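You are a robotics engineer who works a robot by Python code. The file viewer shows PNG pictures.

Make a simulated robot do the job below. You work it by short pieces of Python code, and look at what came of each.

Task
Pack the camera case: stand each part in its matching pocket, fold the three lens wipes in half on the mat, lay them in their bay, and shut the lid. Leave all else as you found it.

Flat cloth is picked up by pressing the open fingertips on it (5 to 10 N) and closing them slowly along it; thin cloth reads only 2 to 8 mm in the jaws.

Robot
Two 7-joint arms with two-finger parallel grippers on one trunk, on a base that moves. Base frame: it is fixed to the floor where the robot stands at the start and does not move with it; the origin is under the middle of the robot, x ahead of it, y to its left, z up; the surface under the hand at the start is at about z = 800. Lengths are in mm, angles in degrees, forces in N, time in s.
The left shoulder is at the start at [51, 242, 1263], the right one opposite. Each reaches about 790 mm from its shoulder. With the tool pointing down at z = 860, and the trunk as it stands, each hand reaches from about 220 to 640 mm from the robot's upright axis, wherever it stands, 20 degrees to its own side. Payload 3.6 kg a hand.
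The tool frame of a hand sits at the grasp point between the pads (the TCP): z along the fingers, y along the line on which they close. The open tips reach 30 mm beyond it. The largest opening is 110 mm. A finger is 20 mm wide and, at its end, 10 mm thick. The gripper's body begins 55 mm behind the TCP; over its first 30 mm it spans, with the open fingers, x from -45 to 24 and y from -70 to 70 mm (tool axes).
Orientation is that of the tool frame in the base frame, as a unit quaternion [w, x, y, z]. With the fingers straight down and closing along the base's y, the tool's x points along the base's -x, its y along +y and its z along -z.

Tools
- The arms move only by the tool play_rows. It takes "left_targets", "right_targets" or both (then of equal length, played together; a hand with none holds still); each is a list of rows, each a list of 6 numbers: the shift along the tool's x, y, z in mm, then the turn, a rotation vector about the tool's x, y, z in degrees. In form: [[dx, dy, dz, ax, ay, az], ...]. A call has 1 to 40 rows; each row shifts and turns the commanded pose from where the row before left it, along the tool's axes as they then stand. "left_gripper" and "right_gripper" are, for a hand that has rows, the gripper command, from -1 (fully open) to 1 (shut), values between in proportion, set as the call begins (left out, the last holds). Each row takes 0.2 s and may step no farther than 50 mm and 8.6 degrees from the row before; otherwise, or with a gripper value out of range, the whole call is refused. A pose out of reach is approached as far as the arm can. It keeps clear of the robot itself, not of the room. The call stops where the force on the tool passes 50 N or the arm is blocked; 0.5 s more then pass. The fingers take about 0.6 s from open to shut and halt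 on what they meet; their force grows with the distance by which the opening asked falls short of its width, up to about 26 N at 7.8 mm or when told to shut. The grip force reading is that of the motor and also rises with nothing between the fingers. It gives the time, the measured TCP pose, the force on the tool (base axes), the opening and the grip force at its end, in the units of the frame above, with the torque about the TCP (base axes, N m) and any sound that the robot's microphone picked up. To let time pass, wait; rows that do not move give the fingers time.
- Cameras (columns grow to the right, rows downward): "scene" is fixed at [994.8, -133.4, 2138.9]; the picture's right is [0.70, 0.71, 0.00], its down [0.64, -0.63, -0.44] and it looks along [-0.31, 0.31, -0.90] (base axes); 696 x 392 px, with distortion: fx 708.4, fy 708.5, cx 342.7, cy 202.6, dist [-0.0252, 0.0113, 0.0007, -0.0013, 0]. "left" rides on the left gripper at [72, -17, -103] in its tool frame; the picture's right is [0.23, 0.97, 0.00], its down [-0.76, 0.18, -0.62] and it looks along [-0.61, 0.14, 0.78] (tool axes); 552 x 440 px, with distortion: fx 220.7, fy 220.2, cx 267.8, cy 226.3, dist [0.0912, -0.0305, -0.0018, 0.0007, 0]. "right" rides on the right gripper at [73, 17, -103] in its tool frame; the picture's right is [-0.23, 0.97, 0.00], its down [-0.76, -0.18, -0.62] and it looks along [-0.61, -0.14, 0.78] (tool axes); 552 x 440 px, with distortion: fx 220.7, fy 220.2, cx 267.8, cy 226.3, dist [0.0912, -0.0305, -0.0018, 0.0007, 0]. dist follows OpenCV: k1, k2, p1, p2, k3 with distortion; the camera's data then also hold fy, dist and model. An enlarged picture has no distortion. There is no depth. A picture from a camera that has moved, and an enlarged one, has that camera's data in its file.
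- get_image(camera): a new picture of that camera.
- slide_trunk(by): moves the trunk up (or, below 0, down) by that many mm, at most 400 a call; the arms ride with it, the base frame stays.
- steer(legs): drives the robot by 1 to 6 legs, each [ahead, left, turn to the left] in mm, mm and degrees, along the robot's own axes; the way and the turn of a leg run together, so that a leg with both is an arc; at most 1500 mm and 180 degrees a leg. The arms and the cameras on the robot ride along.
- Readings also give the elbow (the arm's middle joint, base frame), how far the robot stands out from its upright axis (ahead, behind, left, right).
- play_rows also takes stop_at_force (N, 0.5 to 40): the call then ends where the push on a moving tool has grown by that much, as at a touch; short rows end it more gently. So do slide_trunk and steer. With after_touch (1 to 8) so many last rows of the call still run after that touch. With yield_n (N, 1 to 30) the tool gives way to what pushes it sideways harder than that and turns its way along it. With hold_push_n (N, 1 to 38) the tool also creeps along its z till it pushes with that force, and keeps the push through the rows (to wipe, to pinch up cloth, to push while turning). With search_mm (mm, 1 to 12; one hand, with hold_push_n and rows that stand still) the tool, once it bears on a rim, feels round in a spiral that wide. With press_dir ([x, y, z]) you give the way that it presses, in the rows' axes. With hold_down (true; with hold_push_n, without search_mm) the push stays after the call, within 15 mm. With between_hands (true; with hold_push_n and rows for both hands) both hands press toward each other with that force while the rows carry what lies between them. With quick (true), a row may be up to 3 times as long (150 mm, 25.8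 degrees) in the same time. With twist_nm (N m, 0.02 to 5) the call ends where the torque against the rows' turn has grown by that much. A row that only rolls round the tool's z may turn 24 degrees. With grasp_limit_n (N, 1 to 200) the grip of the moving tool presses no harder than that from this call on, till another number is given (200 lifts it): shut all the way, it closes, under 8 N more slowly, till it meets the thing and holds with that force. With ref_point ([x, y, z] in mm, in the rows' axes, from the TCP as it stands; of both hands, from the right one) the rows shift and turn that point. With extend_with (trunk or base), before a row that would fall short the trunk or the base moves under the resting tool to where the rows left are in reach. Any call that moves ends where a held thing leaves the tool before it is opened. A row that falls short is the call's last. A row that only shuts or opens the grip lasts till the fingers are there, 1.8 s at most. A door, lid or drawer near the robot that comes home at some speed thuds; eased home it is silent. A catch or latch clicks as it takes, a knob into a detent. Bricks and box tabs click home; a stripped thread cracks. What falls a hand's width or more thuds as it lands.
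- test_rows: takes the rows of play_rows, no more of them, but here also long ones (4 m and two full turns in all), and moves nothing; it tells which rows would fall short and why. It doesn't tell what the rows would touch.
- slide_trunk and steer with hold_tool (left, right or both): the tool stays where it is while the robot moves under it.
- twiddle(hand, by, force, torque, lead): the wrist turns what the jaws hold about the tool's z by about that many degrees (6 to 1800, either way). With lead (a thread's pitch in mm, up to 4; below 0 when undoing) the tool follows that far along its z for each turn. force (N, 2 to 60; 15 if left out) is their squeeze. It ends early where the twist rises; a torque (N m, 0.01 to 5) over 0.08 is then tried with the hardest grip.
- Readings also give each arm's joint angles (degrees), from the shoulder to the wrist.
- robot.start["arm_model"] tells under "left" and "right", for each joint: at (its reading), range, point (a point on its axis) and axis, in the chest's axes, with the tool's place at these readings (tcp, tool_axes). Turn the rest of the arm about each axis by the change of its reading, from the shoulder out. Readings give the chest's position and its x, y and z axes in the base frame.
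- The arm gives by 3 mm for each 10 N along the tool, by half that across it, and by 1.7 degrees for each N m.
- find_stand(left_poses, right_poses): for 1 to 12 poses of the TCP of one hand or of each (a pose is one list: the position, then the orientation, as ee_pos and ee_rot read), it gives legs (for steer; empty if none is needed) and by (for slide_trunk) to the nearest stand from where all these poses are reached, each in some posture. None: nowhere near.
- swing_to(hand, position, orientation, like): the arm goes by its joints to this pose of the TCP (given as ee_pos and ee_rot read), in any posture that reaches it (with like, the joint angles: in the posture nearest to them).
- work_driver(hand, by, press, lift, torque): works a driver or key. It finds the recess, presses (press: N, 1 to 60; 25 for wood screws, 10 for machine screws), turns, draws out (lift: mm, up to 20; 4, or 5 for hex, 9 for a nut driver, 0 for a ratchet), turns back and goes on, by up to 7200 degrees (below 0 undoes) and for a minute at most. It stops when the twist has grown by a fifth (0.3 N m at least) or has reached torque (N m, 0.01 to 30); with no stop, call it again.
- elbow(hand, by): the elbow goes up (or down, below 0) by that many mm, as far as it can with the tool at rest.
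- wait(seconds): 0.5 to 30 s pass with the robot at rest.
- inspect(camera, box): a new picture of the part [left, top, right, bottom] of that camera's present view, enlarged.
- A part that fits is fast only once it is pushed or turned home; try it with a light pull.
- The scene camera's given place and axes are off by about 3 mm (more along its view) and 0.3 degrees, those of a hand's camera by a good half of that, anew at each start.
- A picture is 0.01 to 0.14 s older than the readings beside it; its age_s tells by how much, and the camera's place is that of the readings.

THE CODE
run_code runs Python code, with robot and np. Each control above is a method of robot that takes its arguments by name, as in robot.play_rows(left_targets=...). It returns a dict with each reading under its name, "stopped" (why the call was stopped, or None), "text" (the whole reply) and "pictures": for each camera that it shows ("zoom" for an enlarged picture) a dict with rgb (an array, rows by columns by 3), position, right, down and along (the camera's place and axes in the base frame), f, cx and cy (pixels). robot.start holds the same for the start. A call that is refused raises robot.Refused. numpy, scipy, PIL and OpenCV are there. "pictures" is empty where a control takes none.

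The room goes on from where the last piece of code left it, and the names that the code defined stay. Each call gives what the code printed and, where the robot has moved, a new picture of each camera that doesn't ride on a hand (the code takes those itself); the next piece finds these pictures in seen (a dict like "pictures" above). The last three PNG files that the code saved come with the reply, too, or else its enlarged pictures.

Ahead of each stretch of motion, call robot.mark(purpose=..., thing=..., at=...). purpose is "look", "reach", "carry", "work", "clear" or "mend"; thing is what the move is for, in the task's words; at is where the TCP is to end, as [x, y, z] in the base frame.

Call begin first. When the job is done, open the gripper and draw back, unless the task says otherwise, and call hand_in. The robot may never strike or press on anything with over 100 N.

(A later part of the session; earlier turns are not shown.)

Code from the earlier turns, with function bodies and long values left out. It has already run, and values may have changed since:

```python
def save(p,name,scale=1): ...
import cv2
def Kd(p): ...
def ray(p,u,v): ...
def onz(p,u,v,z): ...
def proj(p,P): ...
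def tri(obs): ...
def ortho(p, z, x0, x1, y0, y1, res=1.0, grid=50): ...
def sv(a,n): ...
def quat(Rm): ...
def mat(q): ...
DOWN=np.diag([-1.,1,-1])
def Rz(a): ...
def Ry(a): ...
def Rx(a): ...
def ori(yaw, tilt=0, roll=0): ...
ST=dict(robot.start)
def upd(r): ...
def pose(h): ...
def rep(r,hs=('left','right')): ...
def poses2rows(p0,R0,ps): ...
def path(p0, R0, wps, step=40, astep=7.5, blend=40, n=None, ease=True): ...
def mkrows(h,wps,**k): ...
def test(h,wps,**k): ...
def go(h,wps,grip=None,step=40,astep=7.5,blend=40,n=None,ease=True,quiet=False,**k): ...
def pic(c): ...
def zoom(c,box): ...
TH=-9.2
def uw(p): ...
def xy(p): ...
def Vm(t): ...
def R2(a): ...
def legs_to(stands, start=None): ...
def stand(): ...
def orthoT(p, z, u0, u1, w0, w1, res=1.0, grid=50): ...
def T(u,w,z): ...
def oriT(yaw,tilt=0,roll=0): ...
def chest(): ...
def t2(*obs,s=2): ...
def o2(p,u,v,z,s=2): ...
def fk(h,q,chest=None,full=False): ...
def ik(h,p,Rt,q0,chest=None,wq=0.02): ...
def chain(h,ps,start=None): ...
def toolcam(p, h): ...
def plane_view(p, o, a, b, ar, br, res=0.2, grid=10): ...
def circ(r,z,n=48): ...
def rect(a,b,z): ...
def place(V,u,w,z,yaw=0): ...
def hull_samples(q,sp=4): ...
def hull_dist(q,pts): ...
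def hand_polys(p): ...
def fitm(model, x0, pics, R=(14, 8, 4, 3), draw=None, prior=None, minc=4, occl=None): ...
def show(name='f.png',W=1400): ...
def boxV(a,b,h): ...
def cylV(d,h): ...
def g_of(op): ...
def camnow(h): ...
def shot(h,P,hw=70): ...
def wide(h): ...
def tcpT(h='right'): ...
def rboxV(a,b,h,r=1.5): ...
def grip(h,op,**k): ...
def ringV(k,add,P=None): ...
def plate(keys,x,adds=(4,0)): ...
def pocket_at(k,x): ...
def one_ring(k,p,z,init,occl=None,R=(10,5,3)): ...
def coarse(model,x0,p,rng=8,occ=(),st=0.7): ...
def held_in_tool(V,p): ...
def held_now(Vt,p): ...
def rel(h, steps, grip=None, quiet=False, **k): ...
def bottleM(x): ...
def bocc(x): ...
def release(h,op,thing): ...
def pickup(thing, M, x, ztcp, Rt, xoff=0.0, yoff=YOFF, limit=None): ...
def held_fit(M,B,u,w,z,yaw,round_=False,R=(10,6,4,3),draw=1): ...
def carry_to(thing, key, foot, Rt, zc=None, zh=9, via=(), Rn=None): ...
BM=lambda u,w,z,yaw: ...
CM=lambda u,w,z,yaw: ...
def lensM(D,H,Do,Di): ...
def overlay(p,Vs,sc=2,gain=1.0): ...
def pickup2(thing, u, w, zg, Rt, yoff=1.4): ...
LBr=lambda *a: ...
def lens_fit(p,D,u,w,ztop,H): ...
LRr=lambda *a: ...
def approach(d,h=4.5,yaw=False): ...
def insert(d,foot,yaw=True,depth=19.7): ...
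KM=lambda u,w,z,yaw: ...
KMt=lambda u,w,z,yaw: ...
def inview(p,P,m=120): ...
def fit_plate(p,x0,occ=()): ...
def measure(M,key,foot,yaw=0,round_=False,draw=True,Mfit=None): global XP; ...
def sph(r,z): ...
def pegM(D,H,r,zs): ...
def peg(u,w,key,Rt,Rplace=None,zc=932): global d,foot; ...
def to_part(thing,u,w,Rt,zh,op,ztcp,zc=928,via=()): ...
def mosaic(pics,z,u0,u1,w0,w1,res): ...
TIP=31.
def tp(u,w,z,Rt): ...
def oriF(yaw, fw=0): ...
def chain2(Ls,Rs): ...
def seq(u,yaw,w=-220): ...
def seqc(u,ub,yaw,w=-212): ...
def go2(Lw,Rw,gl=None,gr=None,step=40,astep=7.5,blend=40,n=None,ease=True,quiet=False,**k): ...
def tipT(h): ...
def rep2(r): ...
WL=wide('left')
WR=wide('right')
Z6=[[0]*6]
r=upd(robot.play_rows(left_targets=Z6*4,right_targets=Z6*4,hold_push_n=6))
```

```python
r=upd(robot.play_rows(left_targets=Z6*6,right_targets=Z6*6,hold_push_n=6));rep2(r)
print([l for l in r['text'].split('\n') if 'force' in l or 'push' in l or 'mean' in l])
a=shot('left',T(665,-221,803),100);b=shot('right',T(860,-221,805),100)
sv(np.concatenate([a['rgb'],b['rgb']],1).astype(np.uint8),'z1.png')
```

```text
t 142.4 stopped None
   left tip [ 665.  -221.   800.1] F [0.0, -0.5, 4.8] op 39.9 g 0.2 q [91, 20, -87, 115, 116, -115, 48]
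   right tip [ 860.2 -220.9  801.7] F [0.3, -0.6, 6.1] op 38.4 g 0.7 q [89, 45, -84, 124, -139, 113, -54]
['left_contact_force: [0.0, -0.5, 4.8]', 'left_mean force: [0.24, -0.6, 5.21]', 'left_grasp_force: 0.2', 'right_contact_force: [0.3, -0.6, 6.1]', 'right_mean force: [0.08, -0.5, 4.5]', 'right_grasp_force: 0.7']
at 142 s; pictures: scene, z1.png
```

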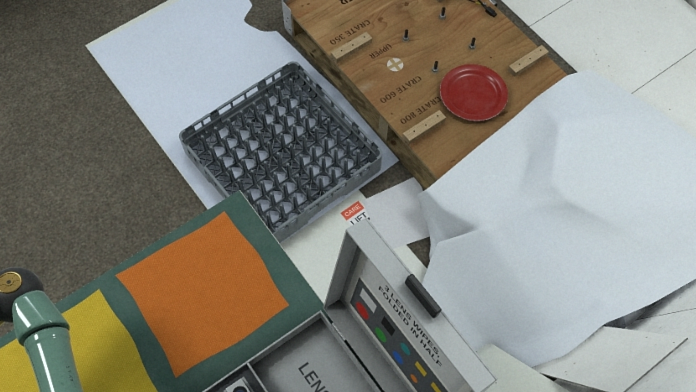

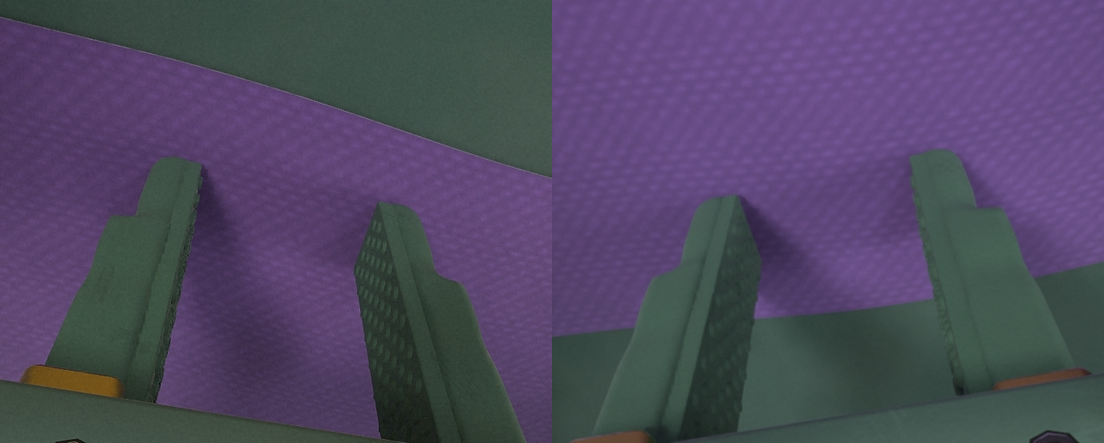

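```python
r=upd(robot.play_rows(left_targets=Z6*8,right_targets=Z6*8,hold_push_n=6,grasp_limit_n=7.5,left_gripper=1,right_gripper=1));rep2(r)
def both(Pl,Pr,hw=130,name='z1.png',sc=1.2):
    a=shot('left',Pl,hw);b=shot('right',Pr,hw)
    sv(cv2.resize(np.concatenate([a['rgb'],b['rgb']],1).astype(np.uint8),None,fx=sc,fy=sc,interpolation=cv2.INTER_CUBIC),name);return a,b
a,b=both(T(665,-221,803),T(860,-221,805))
```

```text
t 147.2 stopped None
   left tip [ 665.3 -221.2  800.2] F [-0.2, -0.6, 6.1] op 2.1 g 8.2 q [91, 20, -87, 115, 115, -114, 49]
   right tip [ 859.9 -220.7  801.7] F [0.1, -0.5, 5.5] op 2.1 g 8.0 q [89, 45, -84, 124, -139, 113, -54]
at 147 s; pictures: scene, z1.png
```

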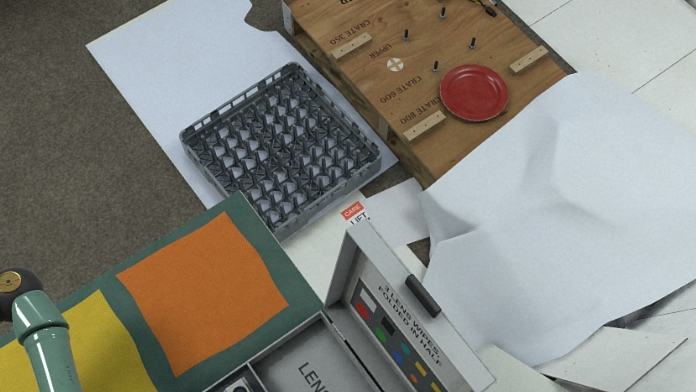

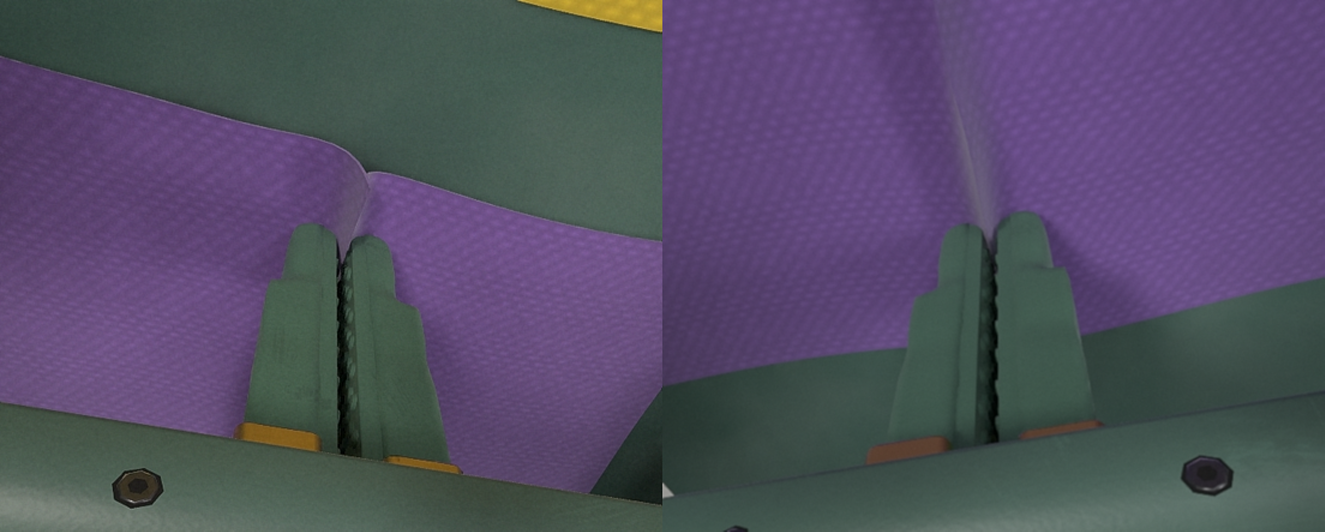

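```python
def pair(ul,ur,pts,yl=0,yr=0,dzl=-1.5,**k):
    # pts: (w, z, lean) of the fingertips, same for both hands; u may be a list
    n=len(pts);ul=np.broadcast_to(ul,n);ur=np.broadcast_to(ur,n)
    return go2([tp(ul[i],p[0],p[1]+dzl,oriF(yl,p[2])) for i,p in enumerate(pts)],[tp(ur[i],p[0],p[1],oriF(yr,p[2])) for i,p in enumerate(pts)],**k)
robot.mark(purpose='work',thing='purple lens wipe',at=list(T(858,-125,950)))
r=pair(667,858,[(-212,840,0),(-175,890,0),(-125,918,0)],gl=1,gr=1,grasp_limit_n=20,step=22,blend=25)
WL=wide('left');WR=wide('right')
def two(a,b,name='z1.png',sc=1.25): sv(cv2.resize(np.concatenate([a['rgb'],b['rgb']],1).astype(np.uint8),None,fx=sc,fy=sc,interpolation=cv2.INTER_CUBIC),name)
two(WL,WR)
```

```text
t 149.5 stopped None
   left tip [ 667.5 -124.7  914.5] F [0.7, -0.5, 0.1] op 1.8 g 25.6 q [106, 17, -81, 95, 135, -123, 36]
   right tip [ 858.4 -125.   915. ] F [-0.2, -0.3, -0.4] op 2.1 g 26.2 q [107, 36, -83, 100, -128, 122, -72]
at 150 s; pictures: scene, z1.png
```

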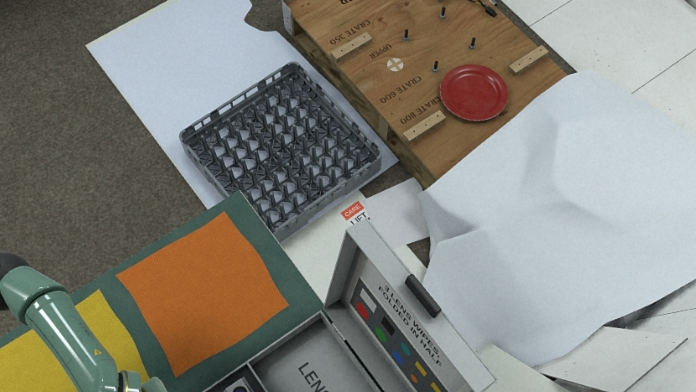

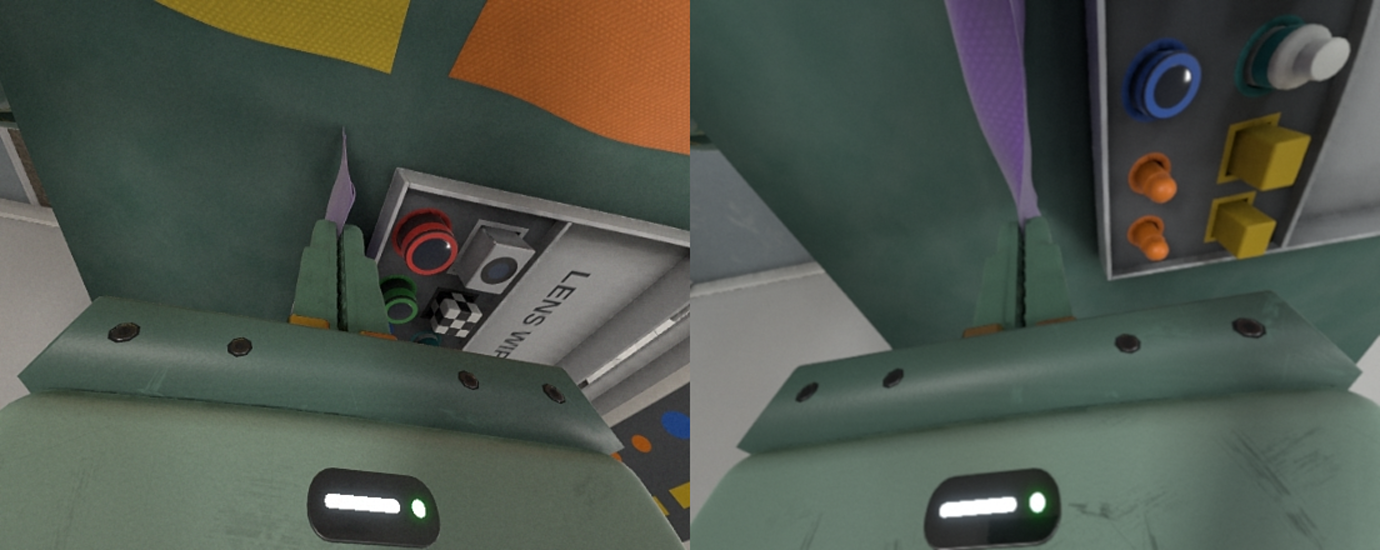

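```python
a=zoom('left',[225,85,325,195]);b=zoom('right',[170,0,330,190]);two(a,b)
print(o2(WL,343,127,802,s=1.25),o2(WL,343,127,812,s=1.25))
print([o2(WR,u-690,v,804,s=1.25) for u,v in[(945,0),(965,90),(985,140),(1003,175)]])
```

```text
[ 633.7 -125.2  802. ] [ 632.2 -125.8  812. ]
[array([ 752.7, -150.8,  804. ]), array([ 795.7, -155.1,  804. ]), array([ 828.3, -151.4,  804. ]), array([ 856.7, -144.9,  804. ])]
at 150 s; pictures: z1.png
```

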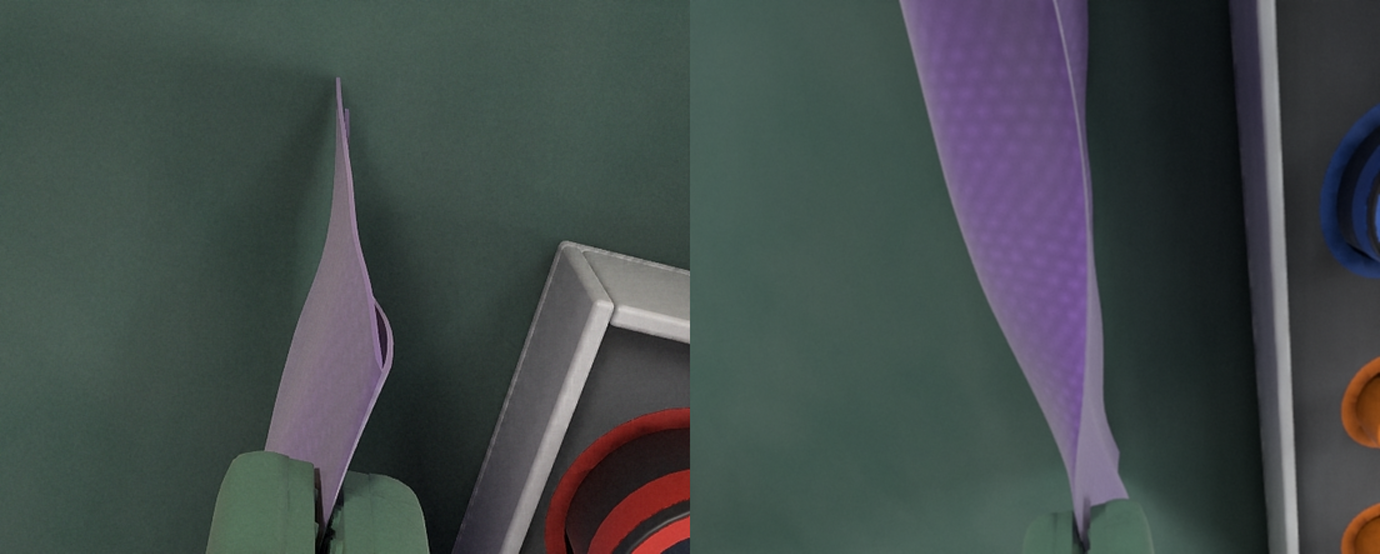

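```python
r=pair(667,858,[(-108,936,4),(-100,934,6)],step=22,blend=10,quiet=True)
a=zoom('left',[225,85,325,195]);b=zoom('right',[170,0,330,190]);two(a,b,'z2.png',1)
r=pair(666,859,[(-130,908,12),(-180,856,20),(-222,815,25)],step=16,blend=25)
WL=wide('left');WR=wide('right');two(WL,WR)
```

```text
t 155.7 stopped None
   left tip [ 665.6 -222.5  814.3] F [0.5, -0.1, 0.2] op 1.8 g 26.0 q [99, 14, -99, 129, 100, -122, 74]
   right tip [ 858.3 -221.7  814.6] F [0.1, -1.0, 1.6] op 1.8 g 25.9 q [94, 50, -95, 144, -164, 106, -33]
at 156 s; pictures: scene, z2.png, z1.png
```

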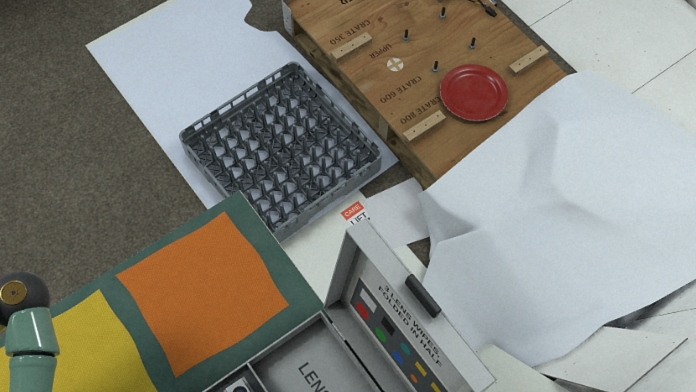

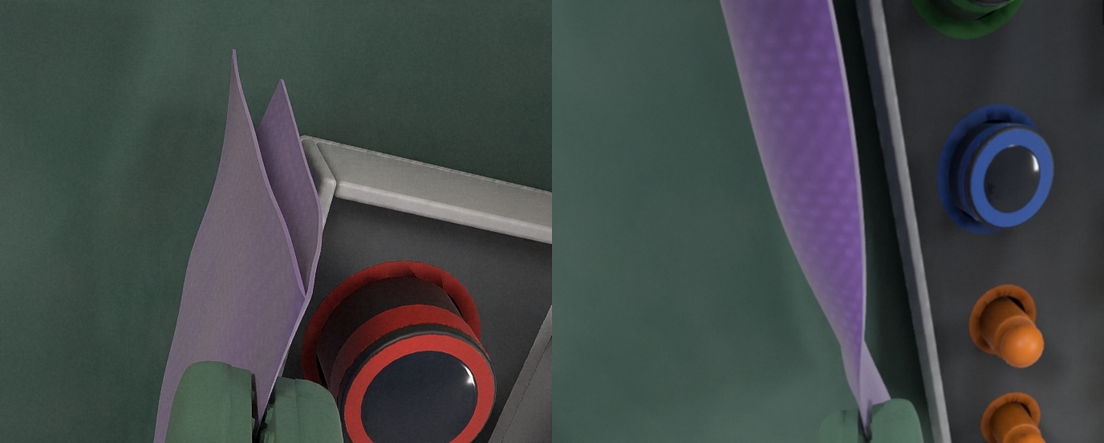

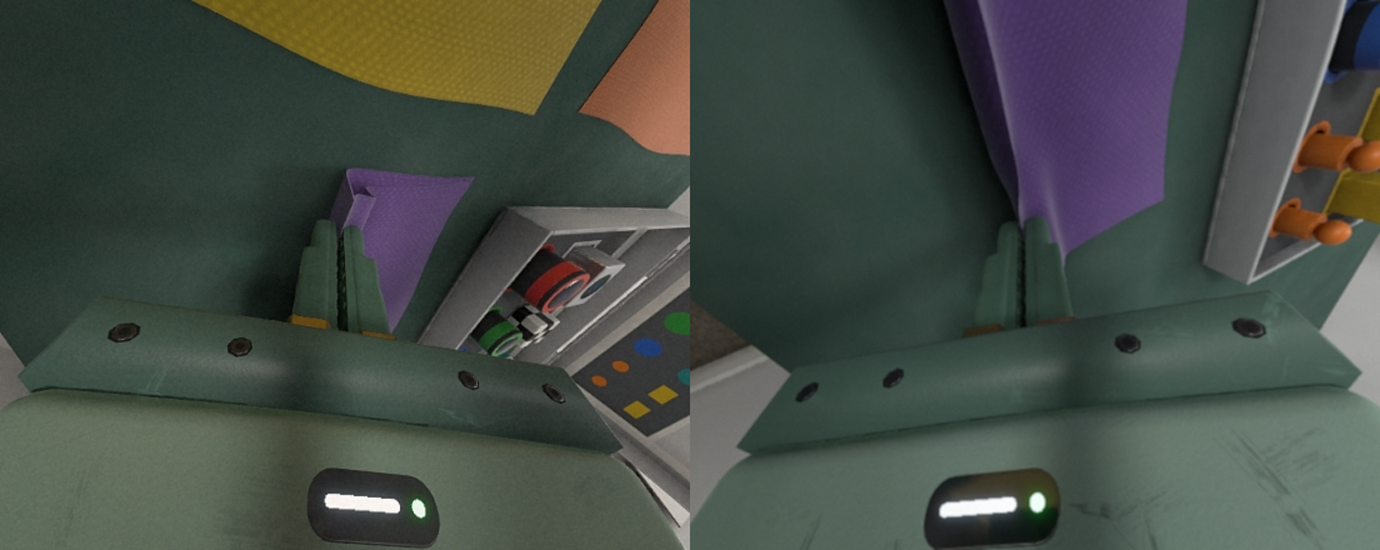

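```python
a=zoom('left',[240,110,400,250]);b=zoom('right',[190,0,420,230]);two(a,b)
sv(np.concatenate([orthoT(WL,802,600,800,-280,-60,0.33,20),orthoT(WR,805,730,930,-280,-60,0.33,20)],1),'z2.png')
```

```text
at 156 s; pictures: z1.png, z2.png
```

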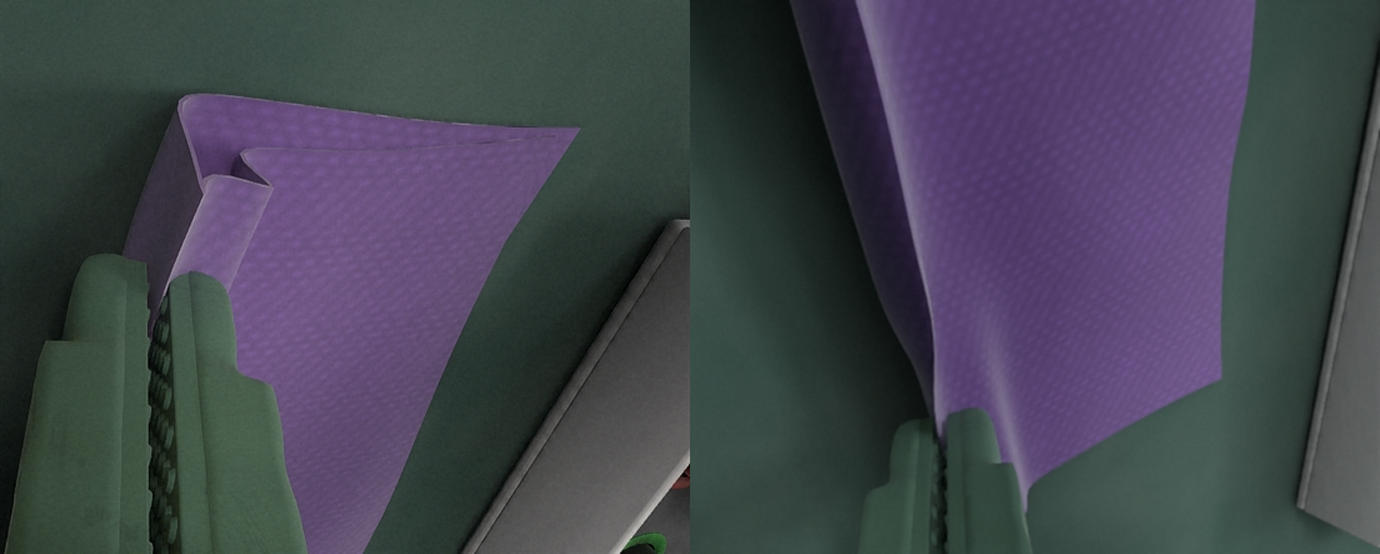

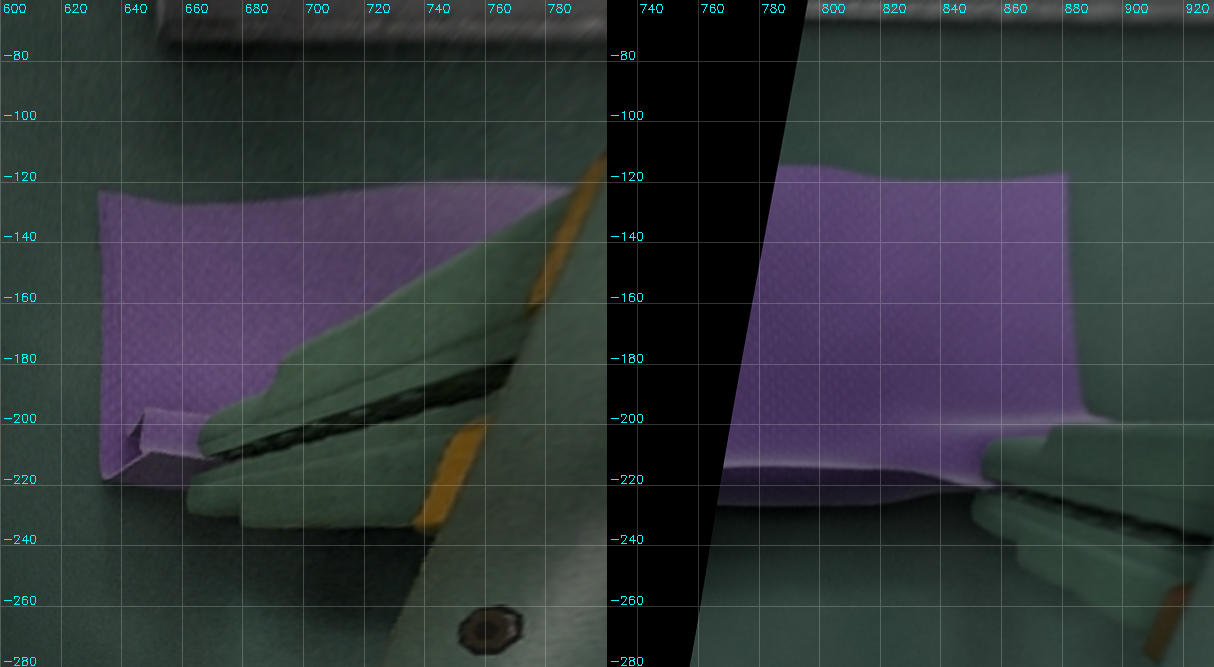

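```python
r=pair(665,860,[(-249,810,10)],step=12,astep=5)
a=zoom('left',[240,110,400,250]);b=zoom('right',[190,0,420,230]);two(a,b,'z2.png',1)
```

```text
t 157.3 stopped None
   left tip [ 664.7 -248.8  807.8] F [0.9, -0.4, 0.1] op 1.8 g 25.6 q [96, 17, -94, 126, 109, -116, 64]
   right tip [ 860.  -248.5  809.7] F [-0.4, -0.1, 0.2] op 1.8 g 25.9 q [94, 49, -91, 139, -146, 107, -40]
at 157 s; pictures: scene, z2.png
```

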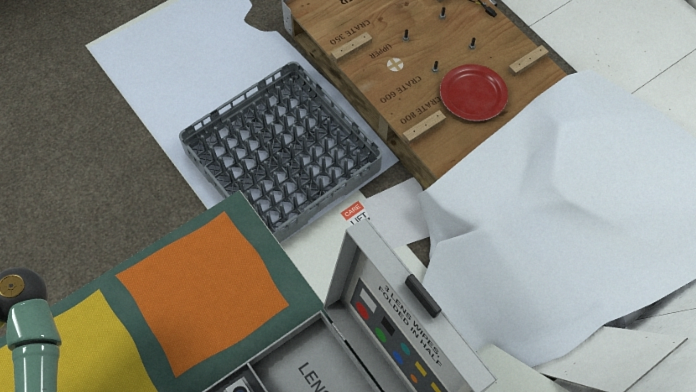

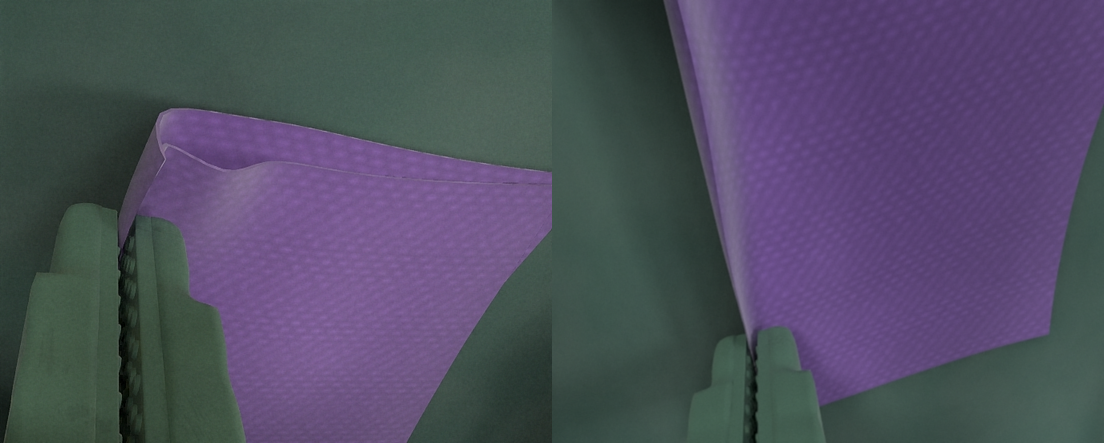

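```python
robot.mark(purpose='clear',thing='purple lens wipe',at=list(T(860,-245,925)))
r=upd(robot.play_rows(left_targets=Z6*2,right_targets=Z6*2,left_gripper=g_of(18),right_gripper=g_of(18)))
r=pair(665,860,[(-252,835,8),(-240,895,0)],step=35,blend=20)
WL=wide('left');WR=wide('right');two(WL,WR)
sv(np.concatenate([orthoT(WL,802,580,920,-320,-60,0.5,20),orthoT(WR,805,680,1020,-320,-60,0.5,20)],1),'z2.png')
```

```text
t 159.6 stopped None
   left tip [ 664.8 -239.9  893.8] F [0.5, 0.0, 0.1] op 18.0 g 0.1 q [106, 19, -84, 119, 133, -116, 55]
   right tip [ 859.8 -240.3  895.6] F [0.4, -0.3, -0.1] op 18.0 g 0.1 q [106, 46, -83, 129, -124, 118, -53]
at 160 s; pictures: scene, z1.png, z2.png
```

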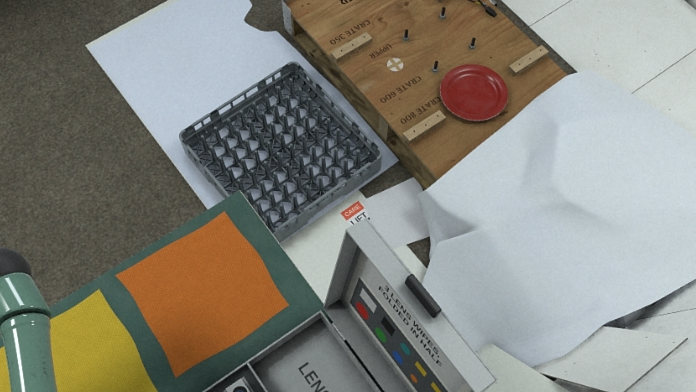

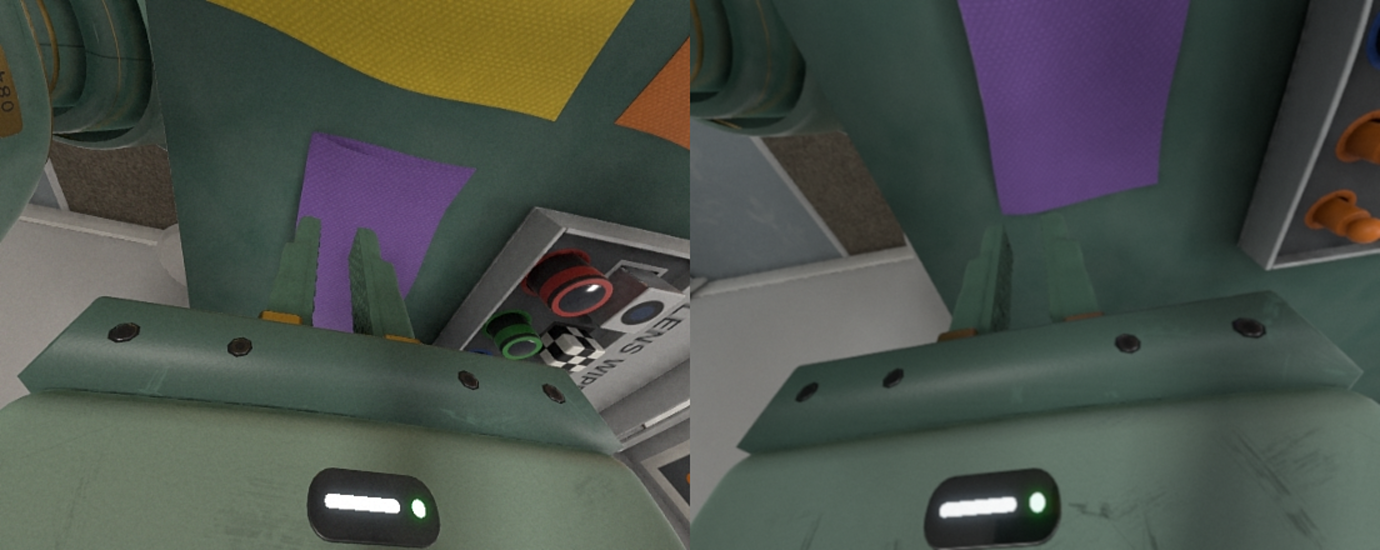

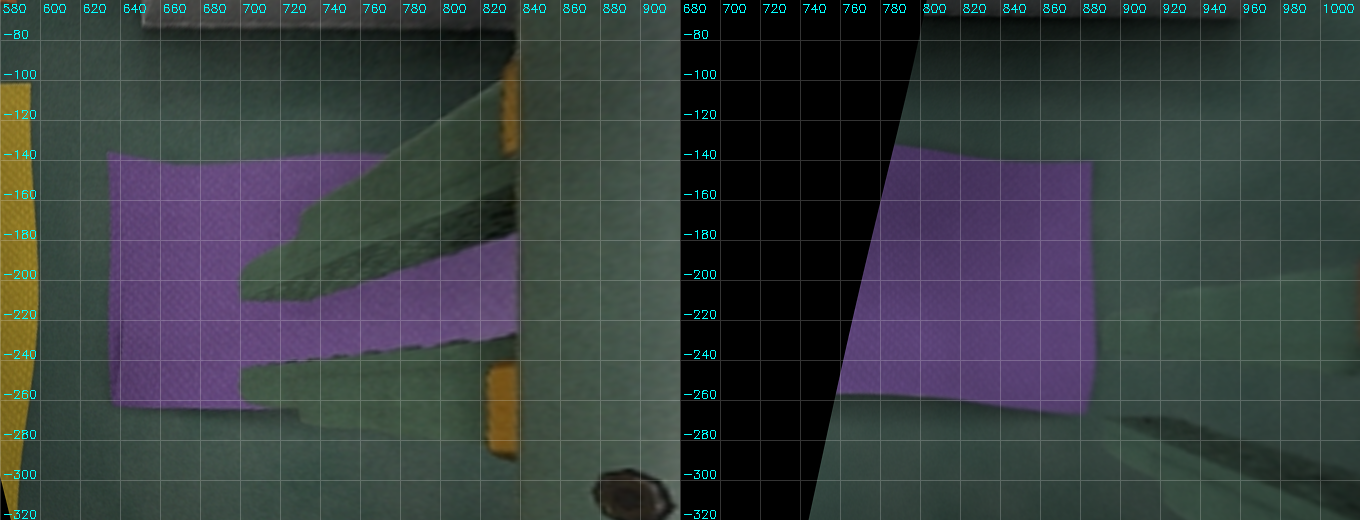

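```python
def seq(u,w0,w1,lean=10):
    return [tp(u,w0,895,oriF(0)),tp(u,w0,800,oriF(0)),tp(u,w0+30,870,oriF(0)),tp(u,w1+118,934,oriF(0,5)),tp(u,w1+70,880,oriF(0,8)),tp(u,w1,809,oriF(0,lean)),tp(u,w1,890,oriF(0))]
t=chain2(seq(374,-221,-188),seq(570,-221,-188));print(t[:500])
if t.startswith('every'):
    robot.mark(purpose='reach',thing='yellow lens wipe',at=list(T(570,-221,832)))
    r=pair(374,570,[(-221,890,0)],gl=g_of(40),gr=g_of(40))
    WL=wide('left');WR=wide('right')
    sv(np.concatenate([orthoT(WL,801,290,690,-400,-40,0.6,20),orthoT(WR,805,400,800,-400,-40,0.6,20)],1),'z1.png')
```

```text
every row is in reach
t 162.0 stopped None
   left tip [ 374.  -221.5  888.9] F [0.3, -0.3, 0.1] op 39.9 g 0.1 q [95, 78, -72, 135, 136, -120, 14]
   right tip [ 570.  -221.6  888.7] F [0.0, -0.1, 0.1] op 39.9 g 0.0 q [106, -9, -85, 90, -129, 118, -37]
at 162 s; pictures: scene, z1.png
```

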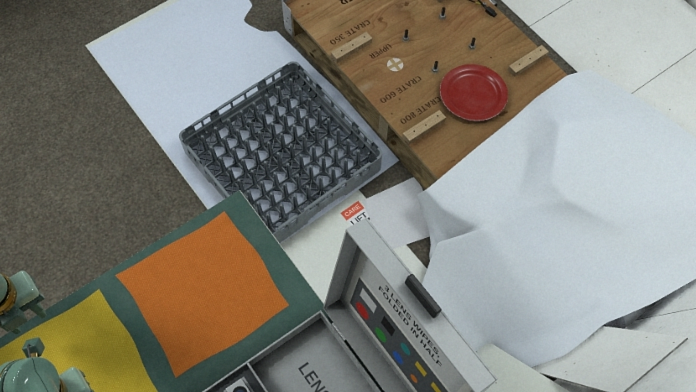

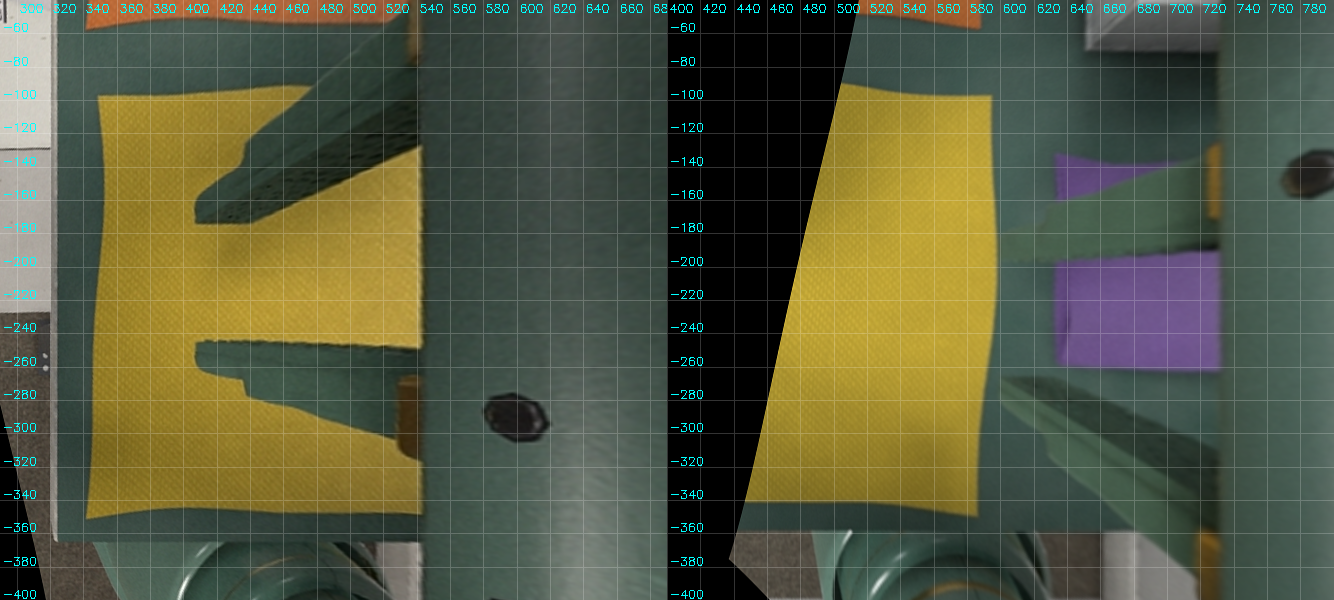

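```python
def pinch(thing,L,Rr,yl=0,yr=0,lean=0,N=6):
    # L, Rr: fingertip places just above the cloth
    go2([tp(*L,oriF(yl,lean))],[tp(*Rr,oriF(yr,lean))],step=30,quiet=True)
    robot.mark(purpose='work',thing=thing,at=list(pose('right')[0]-[0,0,4]))
    for i in range(3):
        r=upd(robot.play_rows(left_targets=Z6*(6 if i==0 else 3),right_targets=Z6*(6 if i==0 else 3),hold_push_n=N))
        if min(ST['left_contact_force'][2],ST['right_contact_force'][2])>N-2.2: break
    rep2(r)
    r=upd(robot.play_rows(left_targets=Z6*4,right_targets=Z6*4,hold_push_n=N,grasp_limit_n=7.5,left_gripper=1,right_gripper=1));rep2(r)
    return both(T(*L),T(*Rr),sc=1)
a,b=pinch('yellow lens wipe',(375,-222,803.5),(570,-222.5,805.5))
```

```text
t 164.8 stopped None
   left tip [ 374.7 -222.   800.4] F [0.7, -1.0, 5.1] op 39.9 g 0.1 q [80, 78, -76, 135, 112, -104, 5]
   right tip [ 569.5 -222.4  802. ] F [-0.8, 0.8, 6.4] op 39.9 g 0.0 q [96, -9, -92, 89, -134, 108, -32]
t 168.6 stopped None
   left tip [ 376.  -222.8  800.8] F [1.5, -3.1, 7.3] op 2.4 g 10.9 q [80, 78, -76, 135, 112, -104, 5]
   right tip [ 569.  -222.8  802. ] F [-3.3, -0.2, 4.4] op 6.3 g 6.6 q [96, -8, -92, 90, -134, 108, -32]
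at 169 s; pictures: scene, z1.png
```

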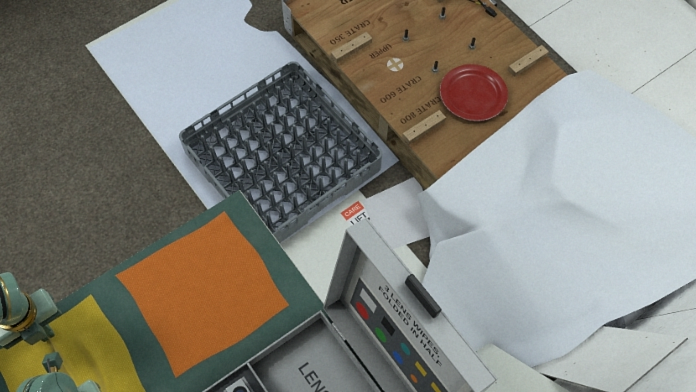

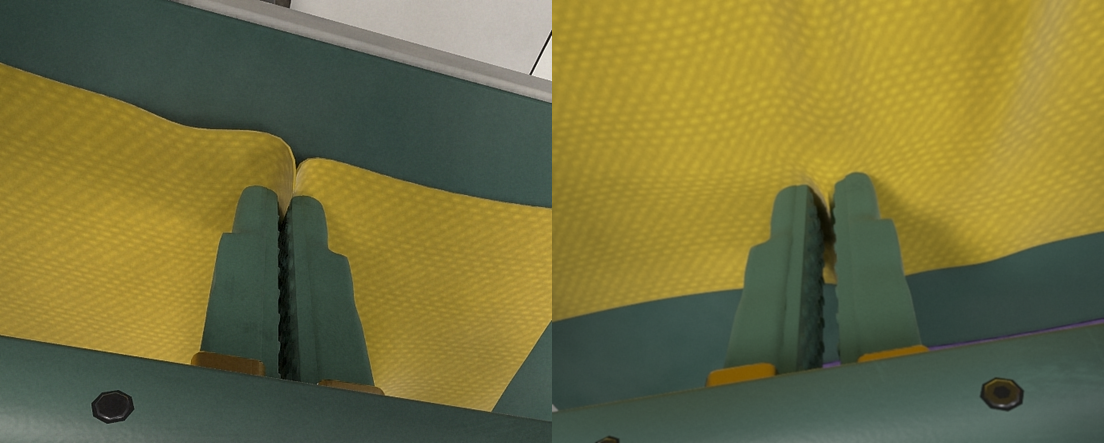

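```python
r=upd(robot.play_rows(left_targets=Z6*3,right_targets=Z6*3,hold_push_n=6,grasp_limit_n=20,left_gripper=1,right_gripper=1));rep2(r)
a,b=both(T(375,-222,803),T(570,-222,805),hw=70,sc=1.2)
WL=wide('left');WR=wide('right');two(WL,WR,'z2.png',1)
```

```text
t 169.6 stopped None
   left tip [ 375.9 -222.7  801. ] F [1.7, -2.4, 5.5] op 2.1 g 26.1 q [80, 78, -76, 135, 112, -104, 5]
   right tip [ 568.5 -222.   801.9] F [-0.6, 1.0, 7.9] op 1.8 g 26.0 q [96, -8, -92, 89, -134, 108, -32]
at 170 s; pictures: scene, z1.png, z2.png
```

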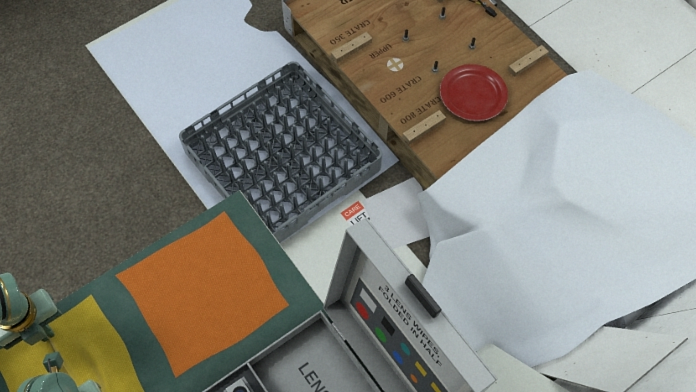

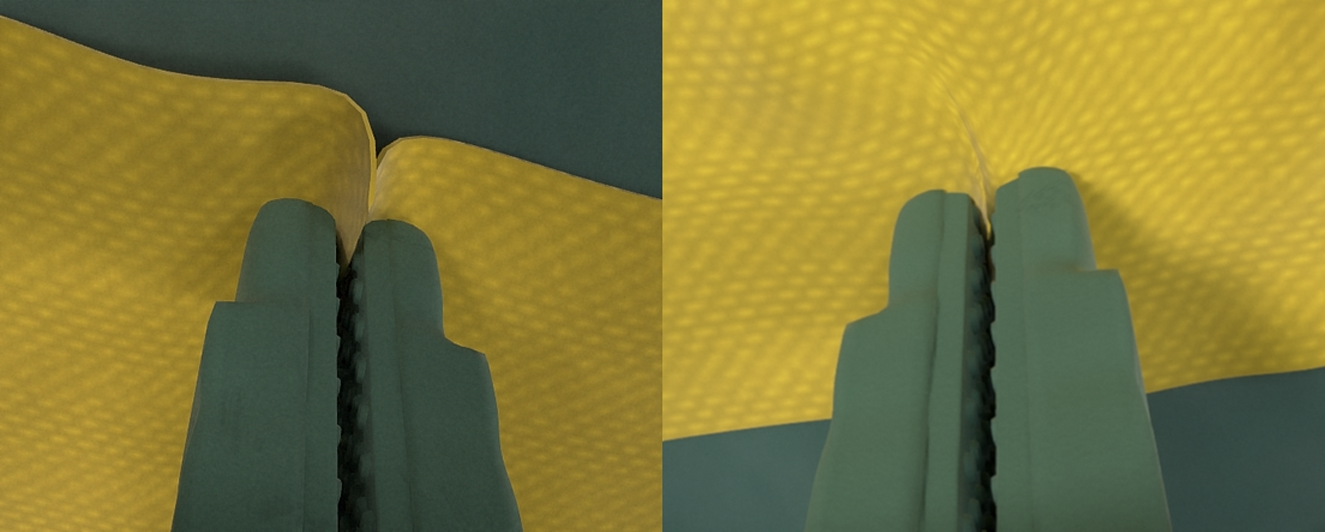

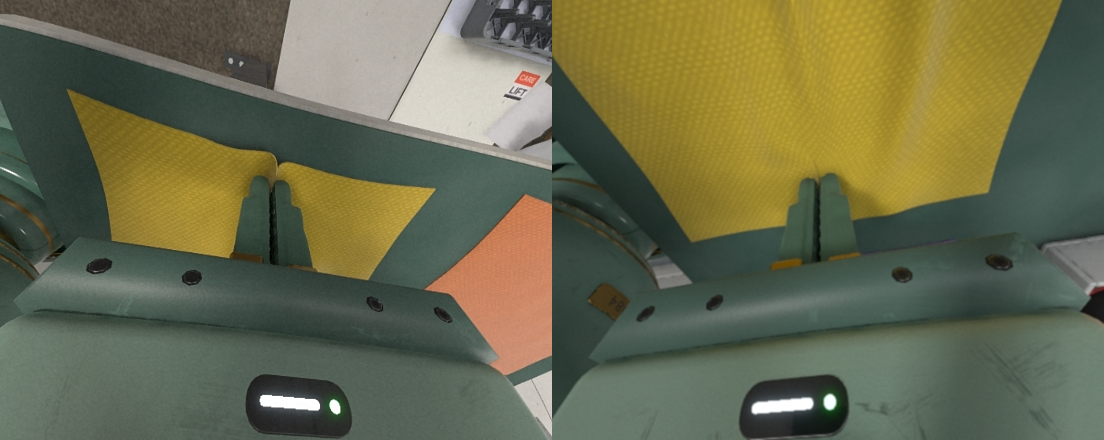

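```python
print('right corners',o2(WR,692-552,241,804,1),o2(WR,990-552,191,804,1),'left',o2(WL,67,89,801,1),o2(WL,436,188,801,1))
robot.mark(purpose='work',thing='yellow lens wipe',at=list(T(568,-192,841)))
r=pair(378,567,[(-212,842,0)],step=22)
WL=wide('left');WR=wide('right');two(WL,WR,'z2.png',1.2)
```

```text
right corners [ 589.5 -330.4  804. ] [ 595.4 -115.1  804. ] left [ 345.1 -331.5  801. ] [ 350.6 -114.2  801. ]
t 170.6 stopped None
   left tip [ 376.7 -211.8  838.4] F [1.7, -0.6, 0.1] op 2.1 g 26.4 q [86, 77, -74, 134, 122, -112, 8]
   right tip [ 567.7 -212.3  839.2] F [-1.3, -0.1, -0.3] op 2.1 g 25.9 q [101, -9, -90, 87, -130, 111, -35]
at 171 s; pictures: scene, z2.png
```

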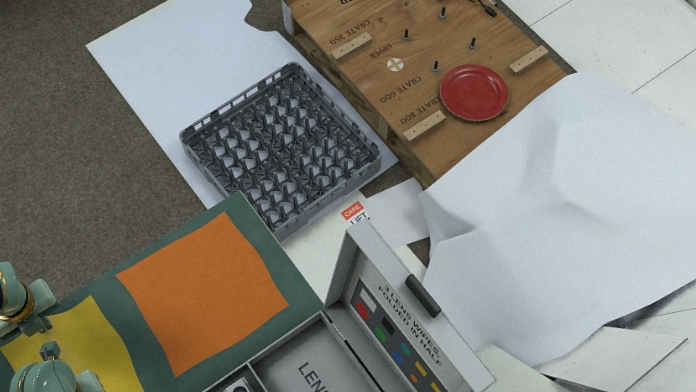

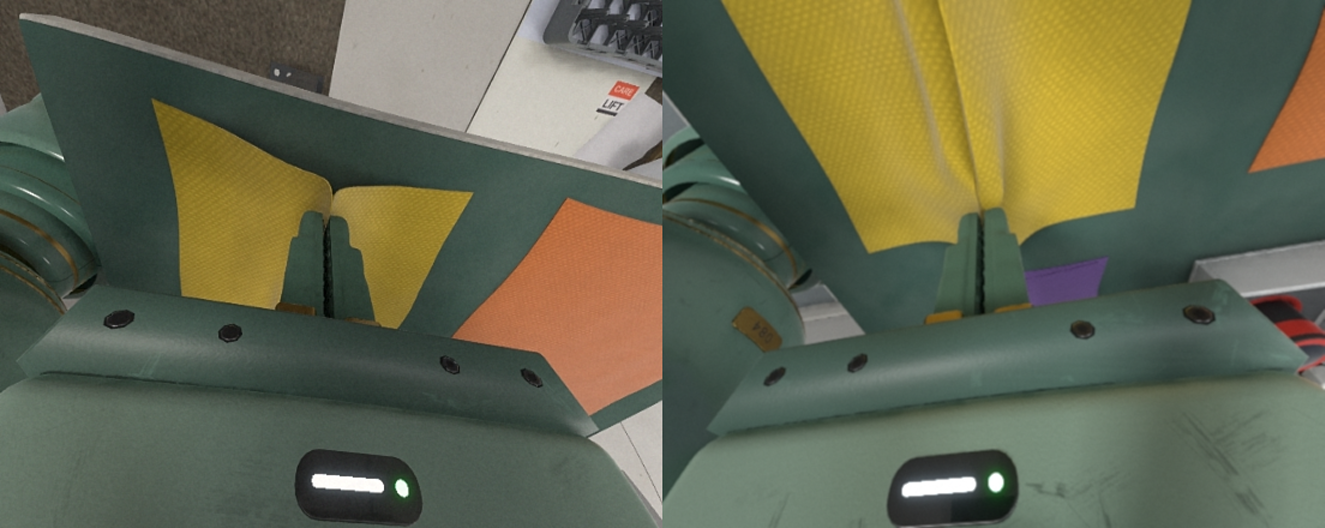

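```python
r=pair(379,566,[(-165,895,0),(-105,934,2),(-58,937,4)],step=26,blend=25)
WL=wide('left');WR=wide('right');two(WL,WR,'z2.png',1)
r=pair(379,566,[(-92,912,6),(-145,860,8),(-194,810,9)],step=16,blend=25)
WL=wide('left');WR=wide('right');a=zoom('left',[240,110,400,250]);b=zoom('right',[190,0,420,230]);two(a,b,'z1.png',1)
```

```text
t 173.0 stopped None
   left tip [379.  -57.9 935.7] F [0.8, -0.6, 0.1] op 2.1 g 25.7 q [101, 58, -70, 99, 135, -130, 4]
   right tip [566.3 -57.8 937. ] F [-0.3, -0.2, -0.2] op 2.1 g 26.0 q [116, -23, -91, 38, -120, 113, -72]
t 177.4 stopped None
   left tip [ 378.6 -193.3  808.8] F [0.6, 0.2, 0.7] op 2.1 g 25.9 q [76, 78, -70, 136, 103, -101, 5]
   right tip [ 565.8 -194.2  810.4] F [-0.9, -0.4, 2.0] op 2.1 g 25.9 q [100, -10, -94, 90, -137, 105, -28]
at 177 s; pictures: scene, z2.png, z1.png
```

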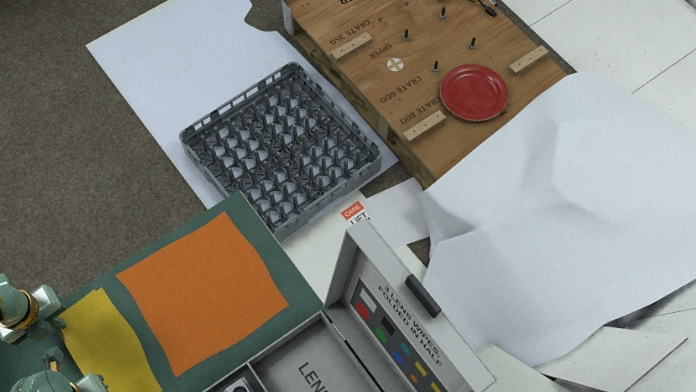

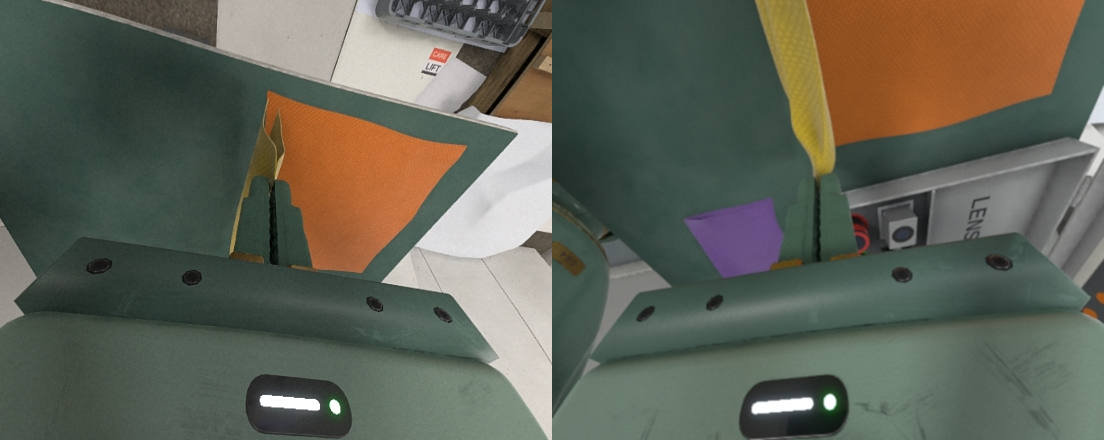

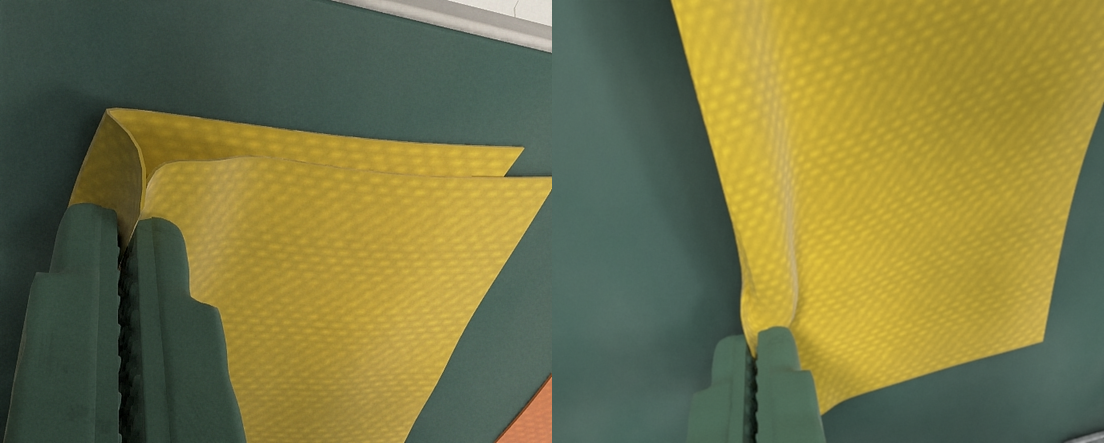

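```python
r=pair(378,567,[(-202,811,7)],step=8,quiet=True)
robot.mark(purpose='clear',thing='yellow lens wipe',at=list(T(568,-190,925)))
r=upd(robot.play_rows(left_targets=Z6*2,right_targets=Z6*2,left_gripper=g_of(18),right_gripper=g_of(18)))
r=pair(376,568,[(-205,835,5),(-175,895,0)],step=35,blend=20)
WL=wide('left');WR=wide('right');two(WL,WR,sc=1)
sv(np.concatenate([orthoT(WL,802,300,640,-260,0,0.5,20),orthoT(WR,805,400,740,-260,0,0.5,20)],1),'z2.png')
```

```text
t 180.2 stopped None
   left tip [ 376.9 -174.8  894.4] F [0.5, -0.5, 0.0] op 18.0 g 0.1 q [92, 72, -68, 125, 137, -125, 13]
   right tip [ 568.2 -173.9  894.9] F [0.0, -0.2, -0.3] op 18.0 g 0.0 q [108, -10, -87, 78, -124, 114, -45]
at 180 s; pictures: scene, z1.png, z2.png
```

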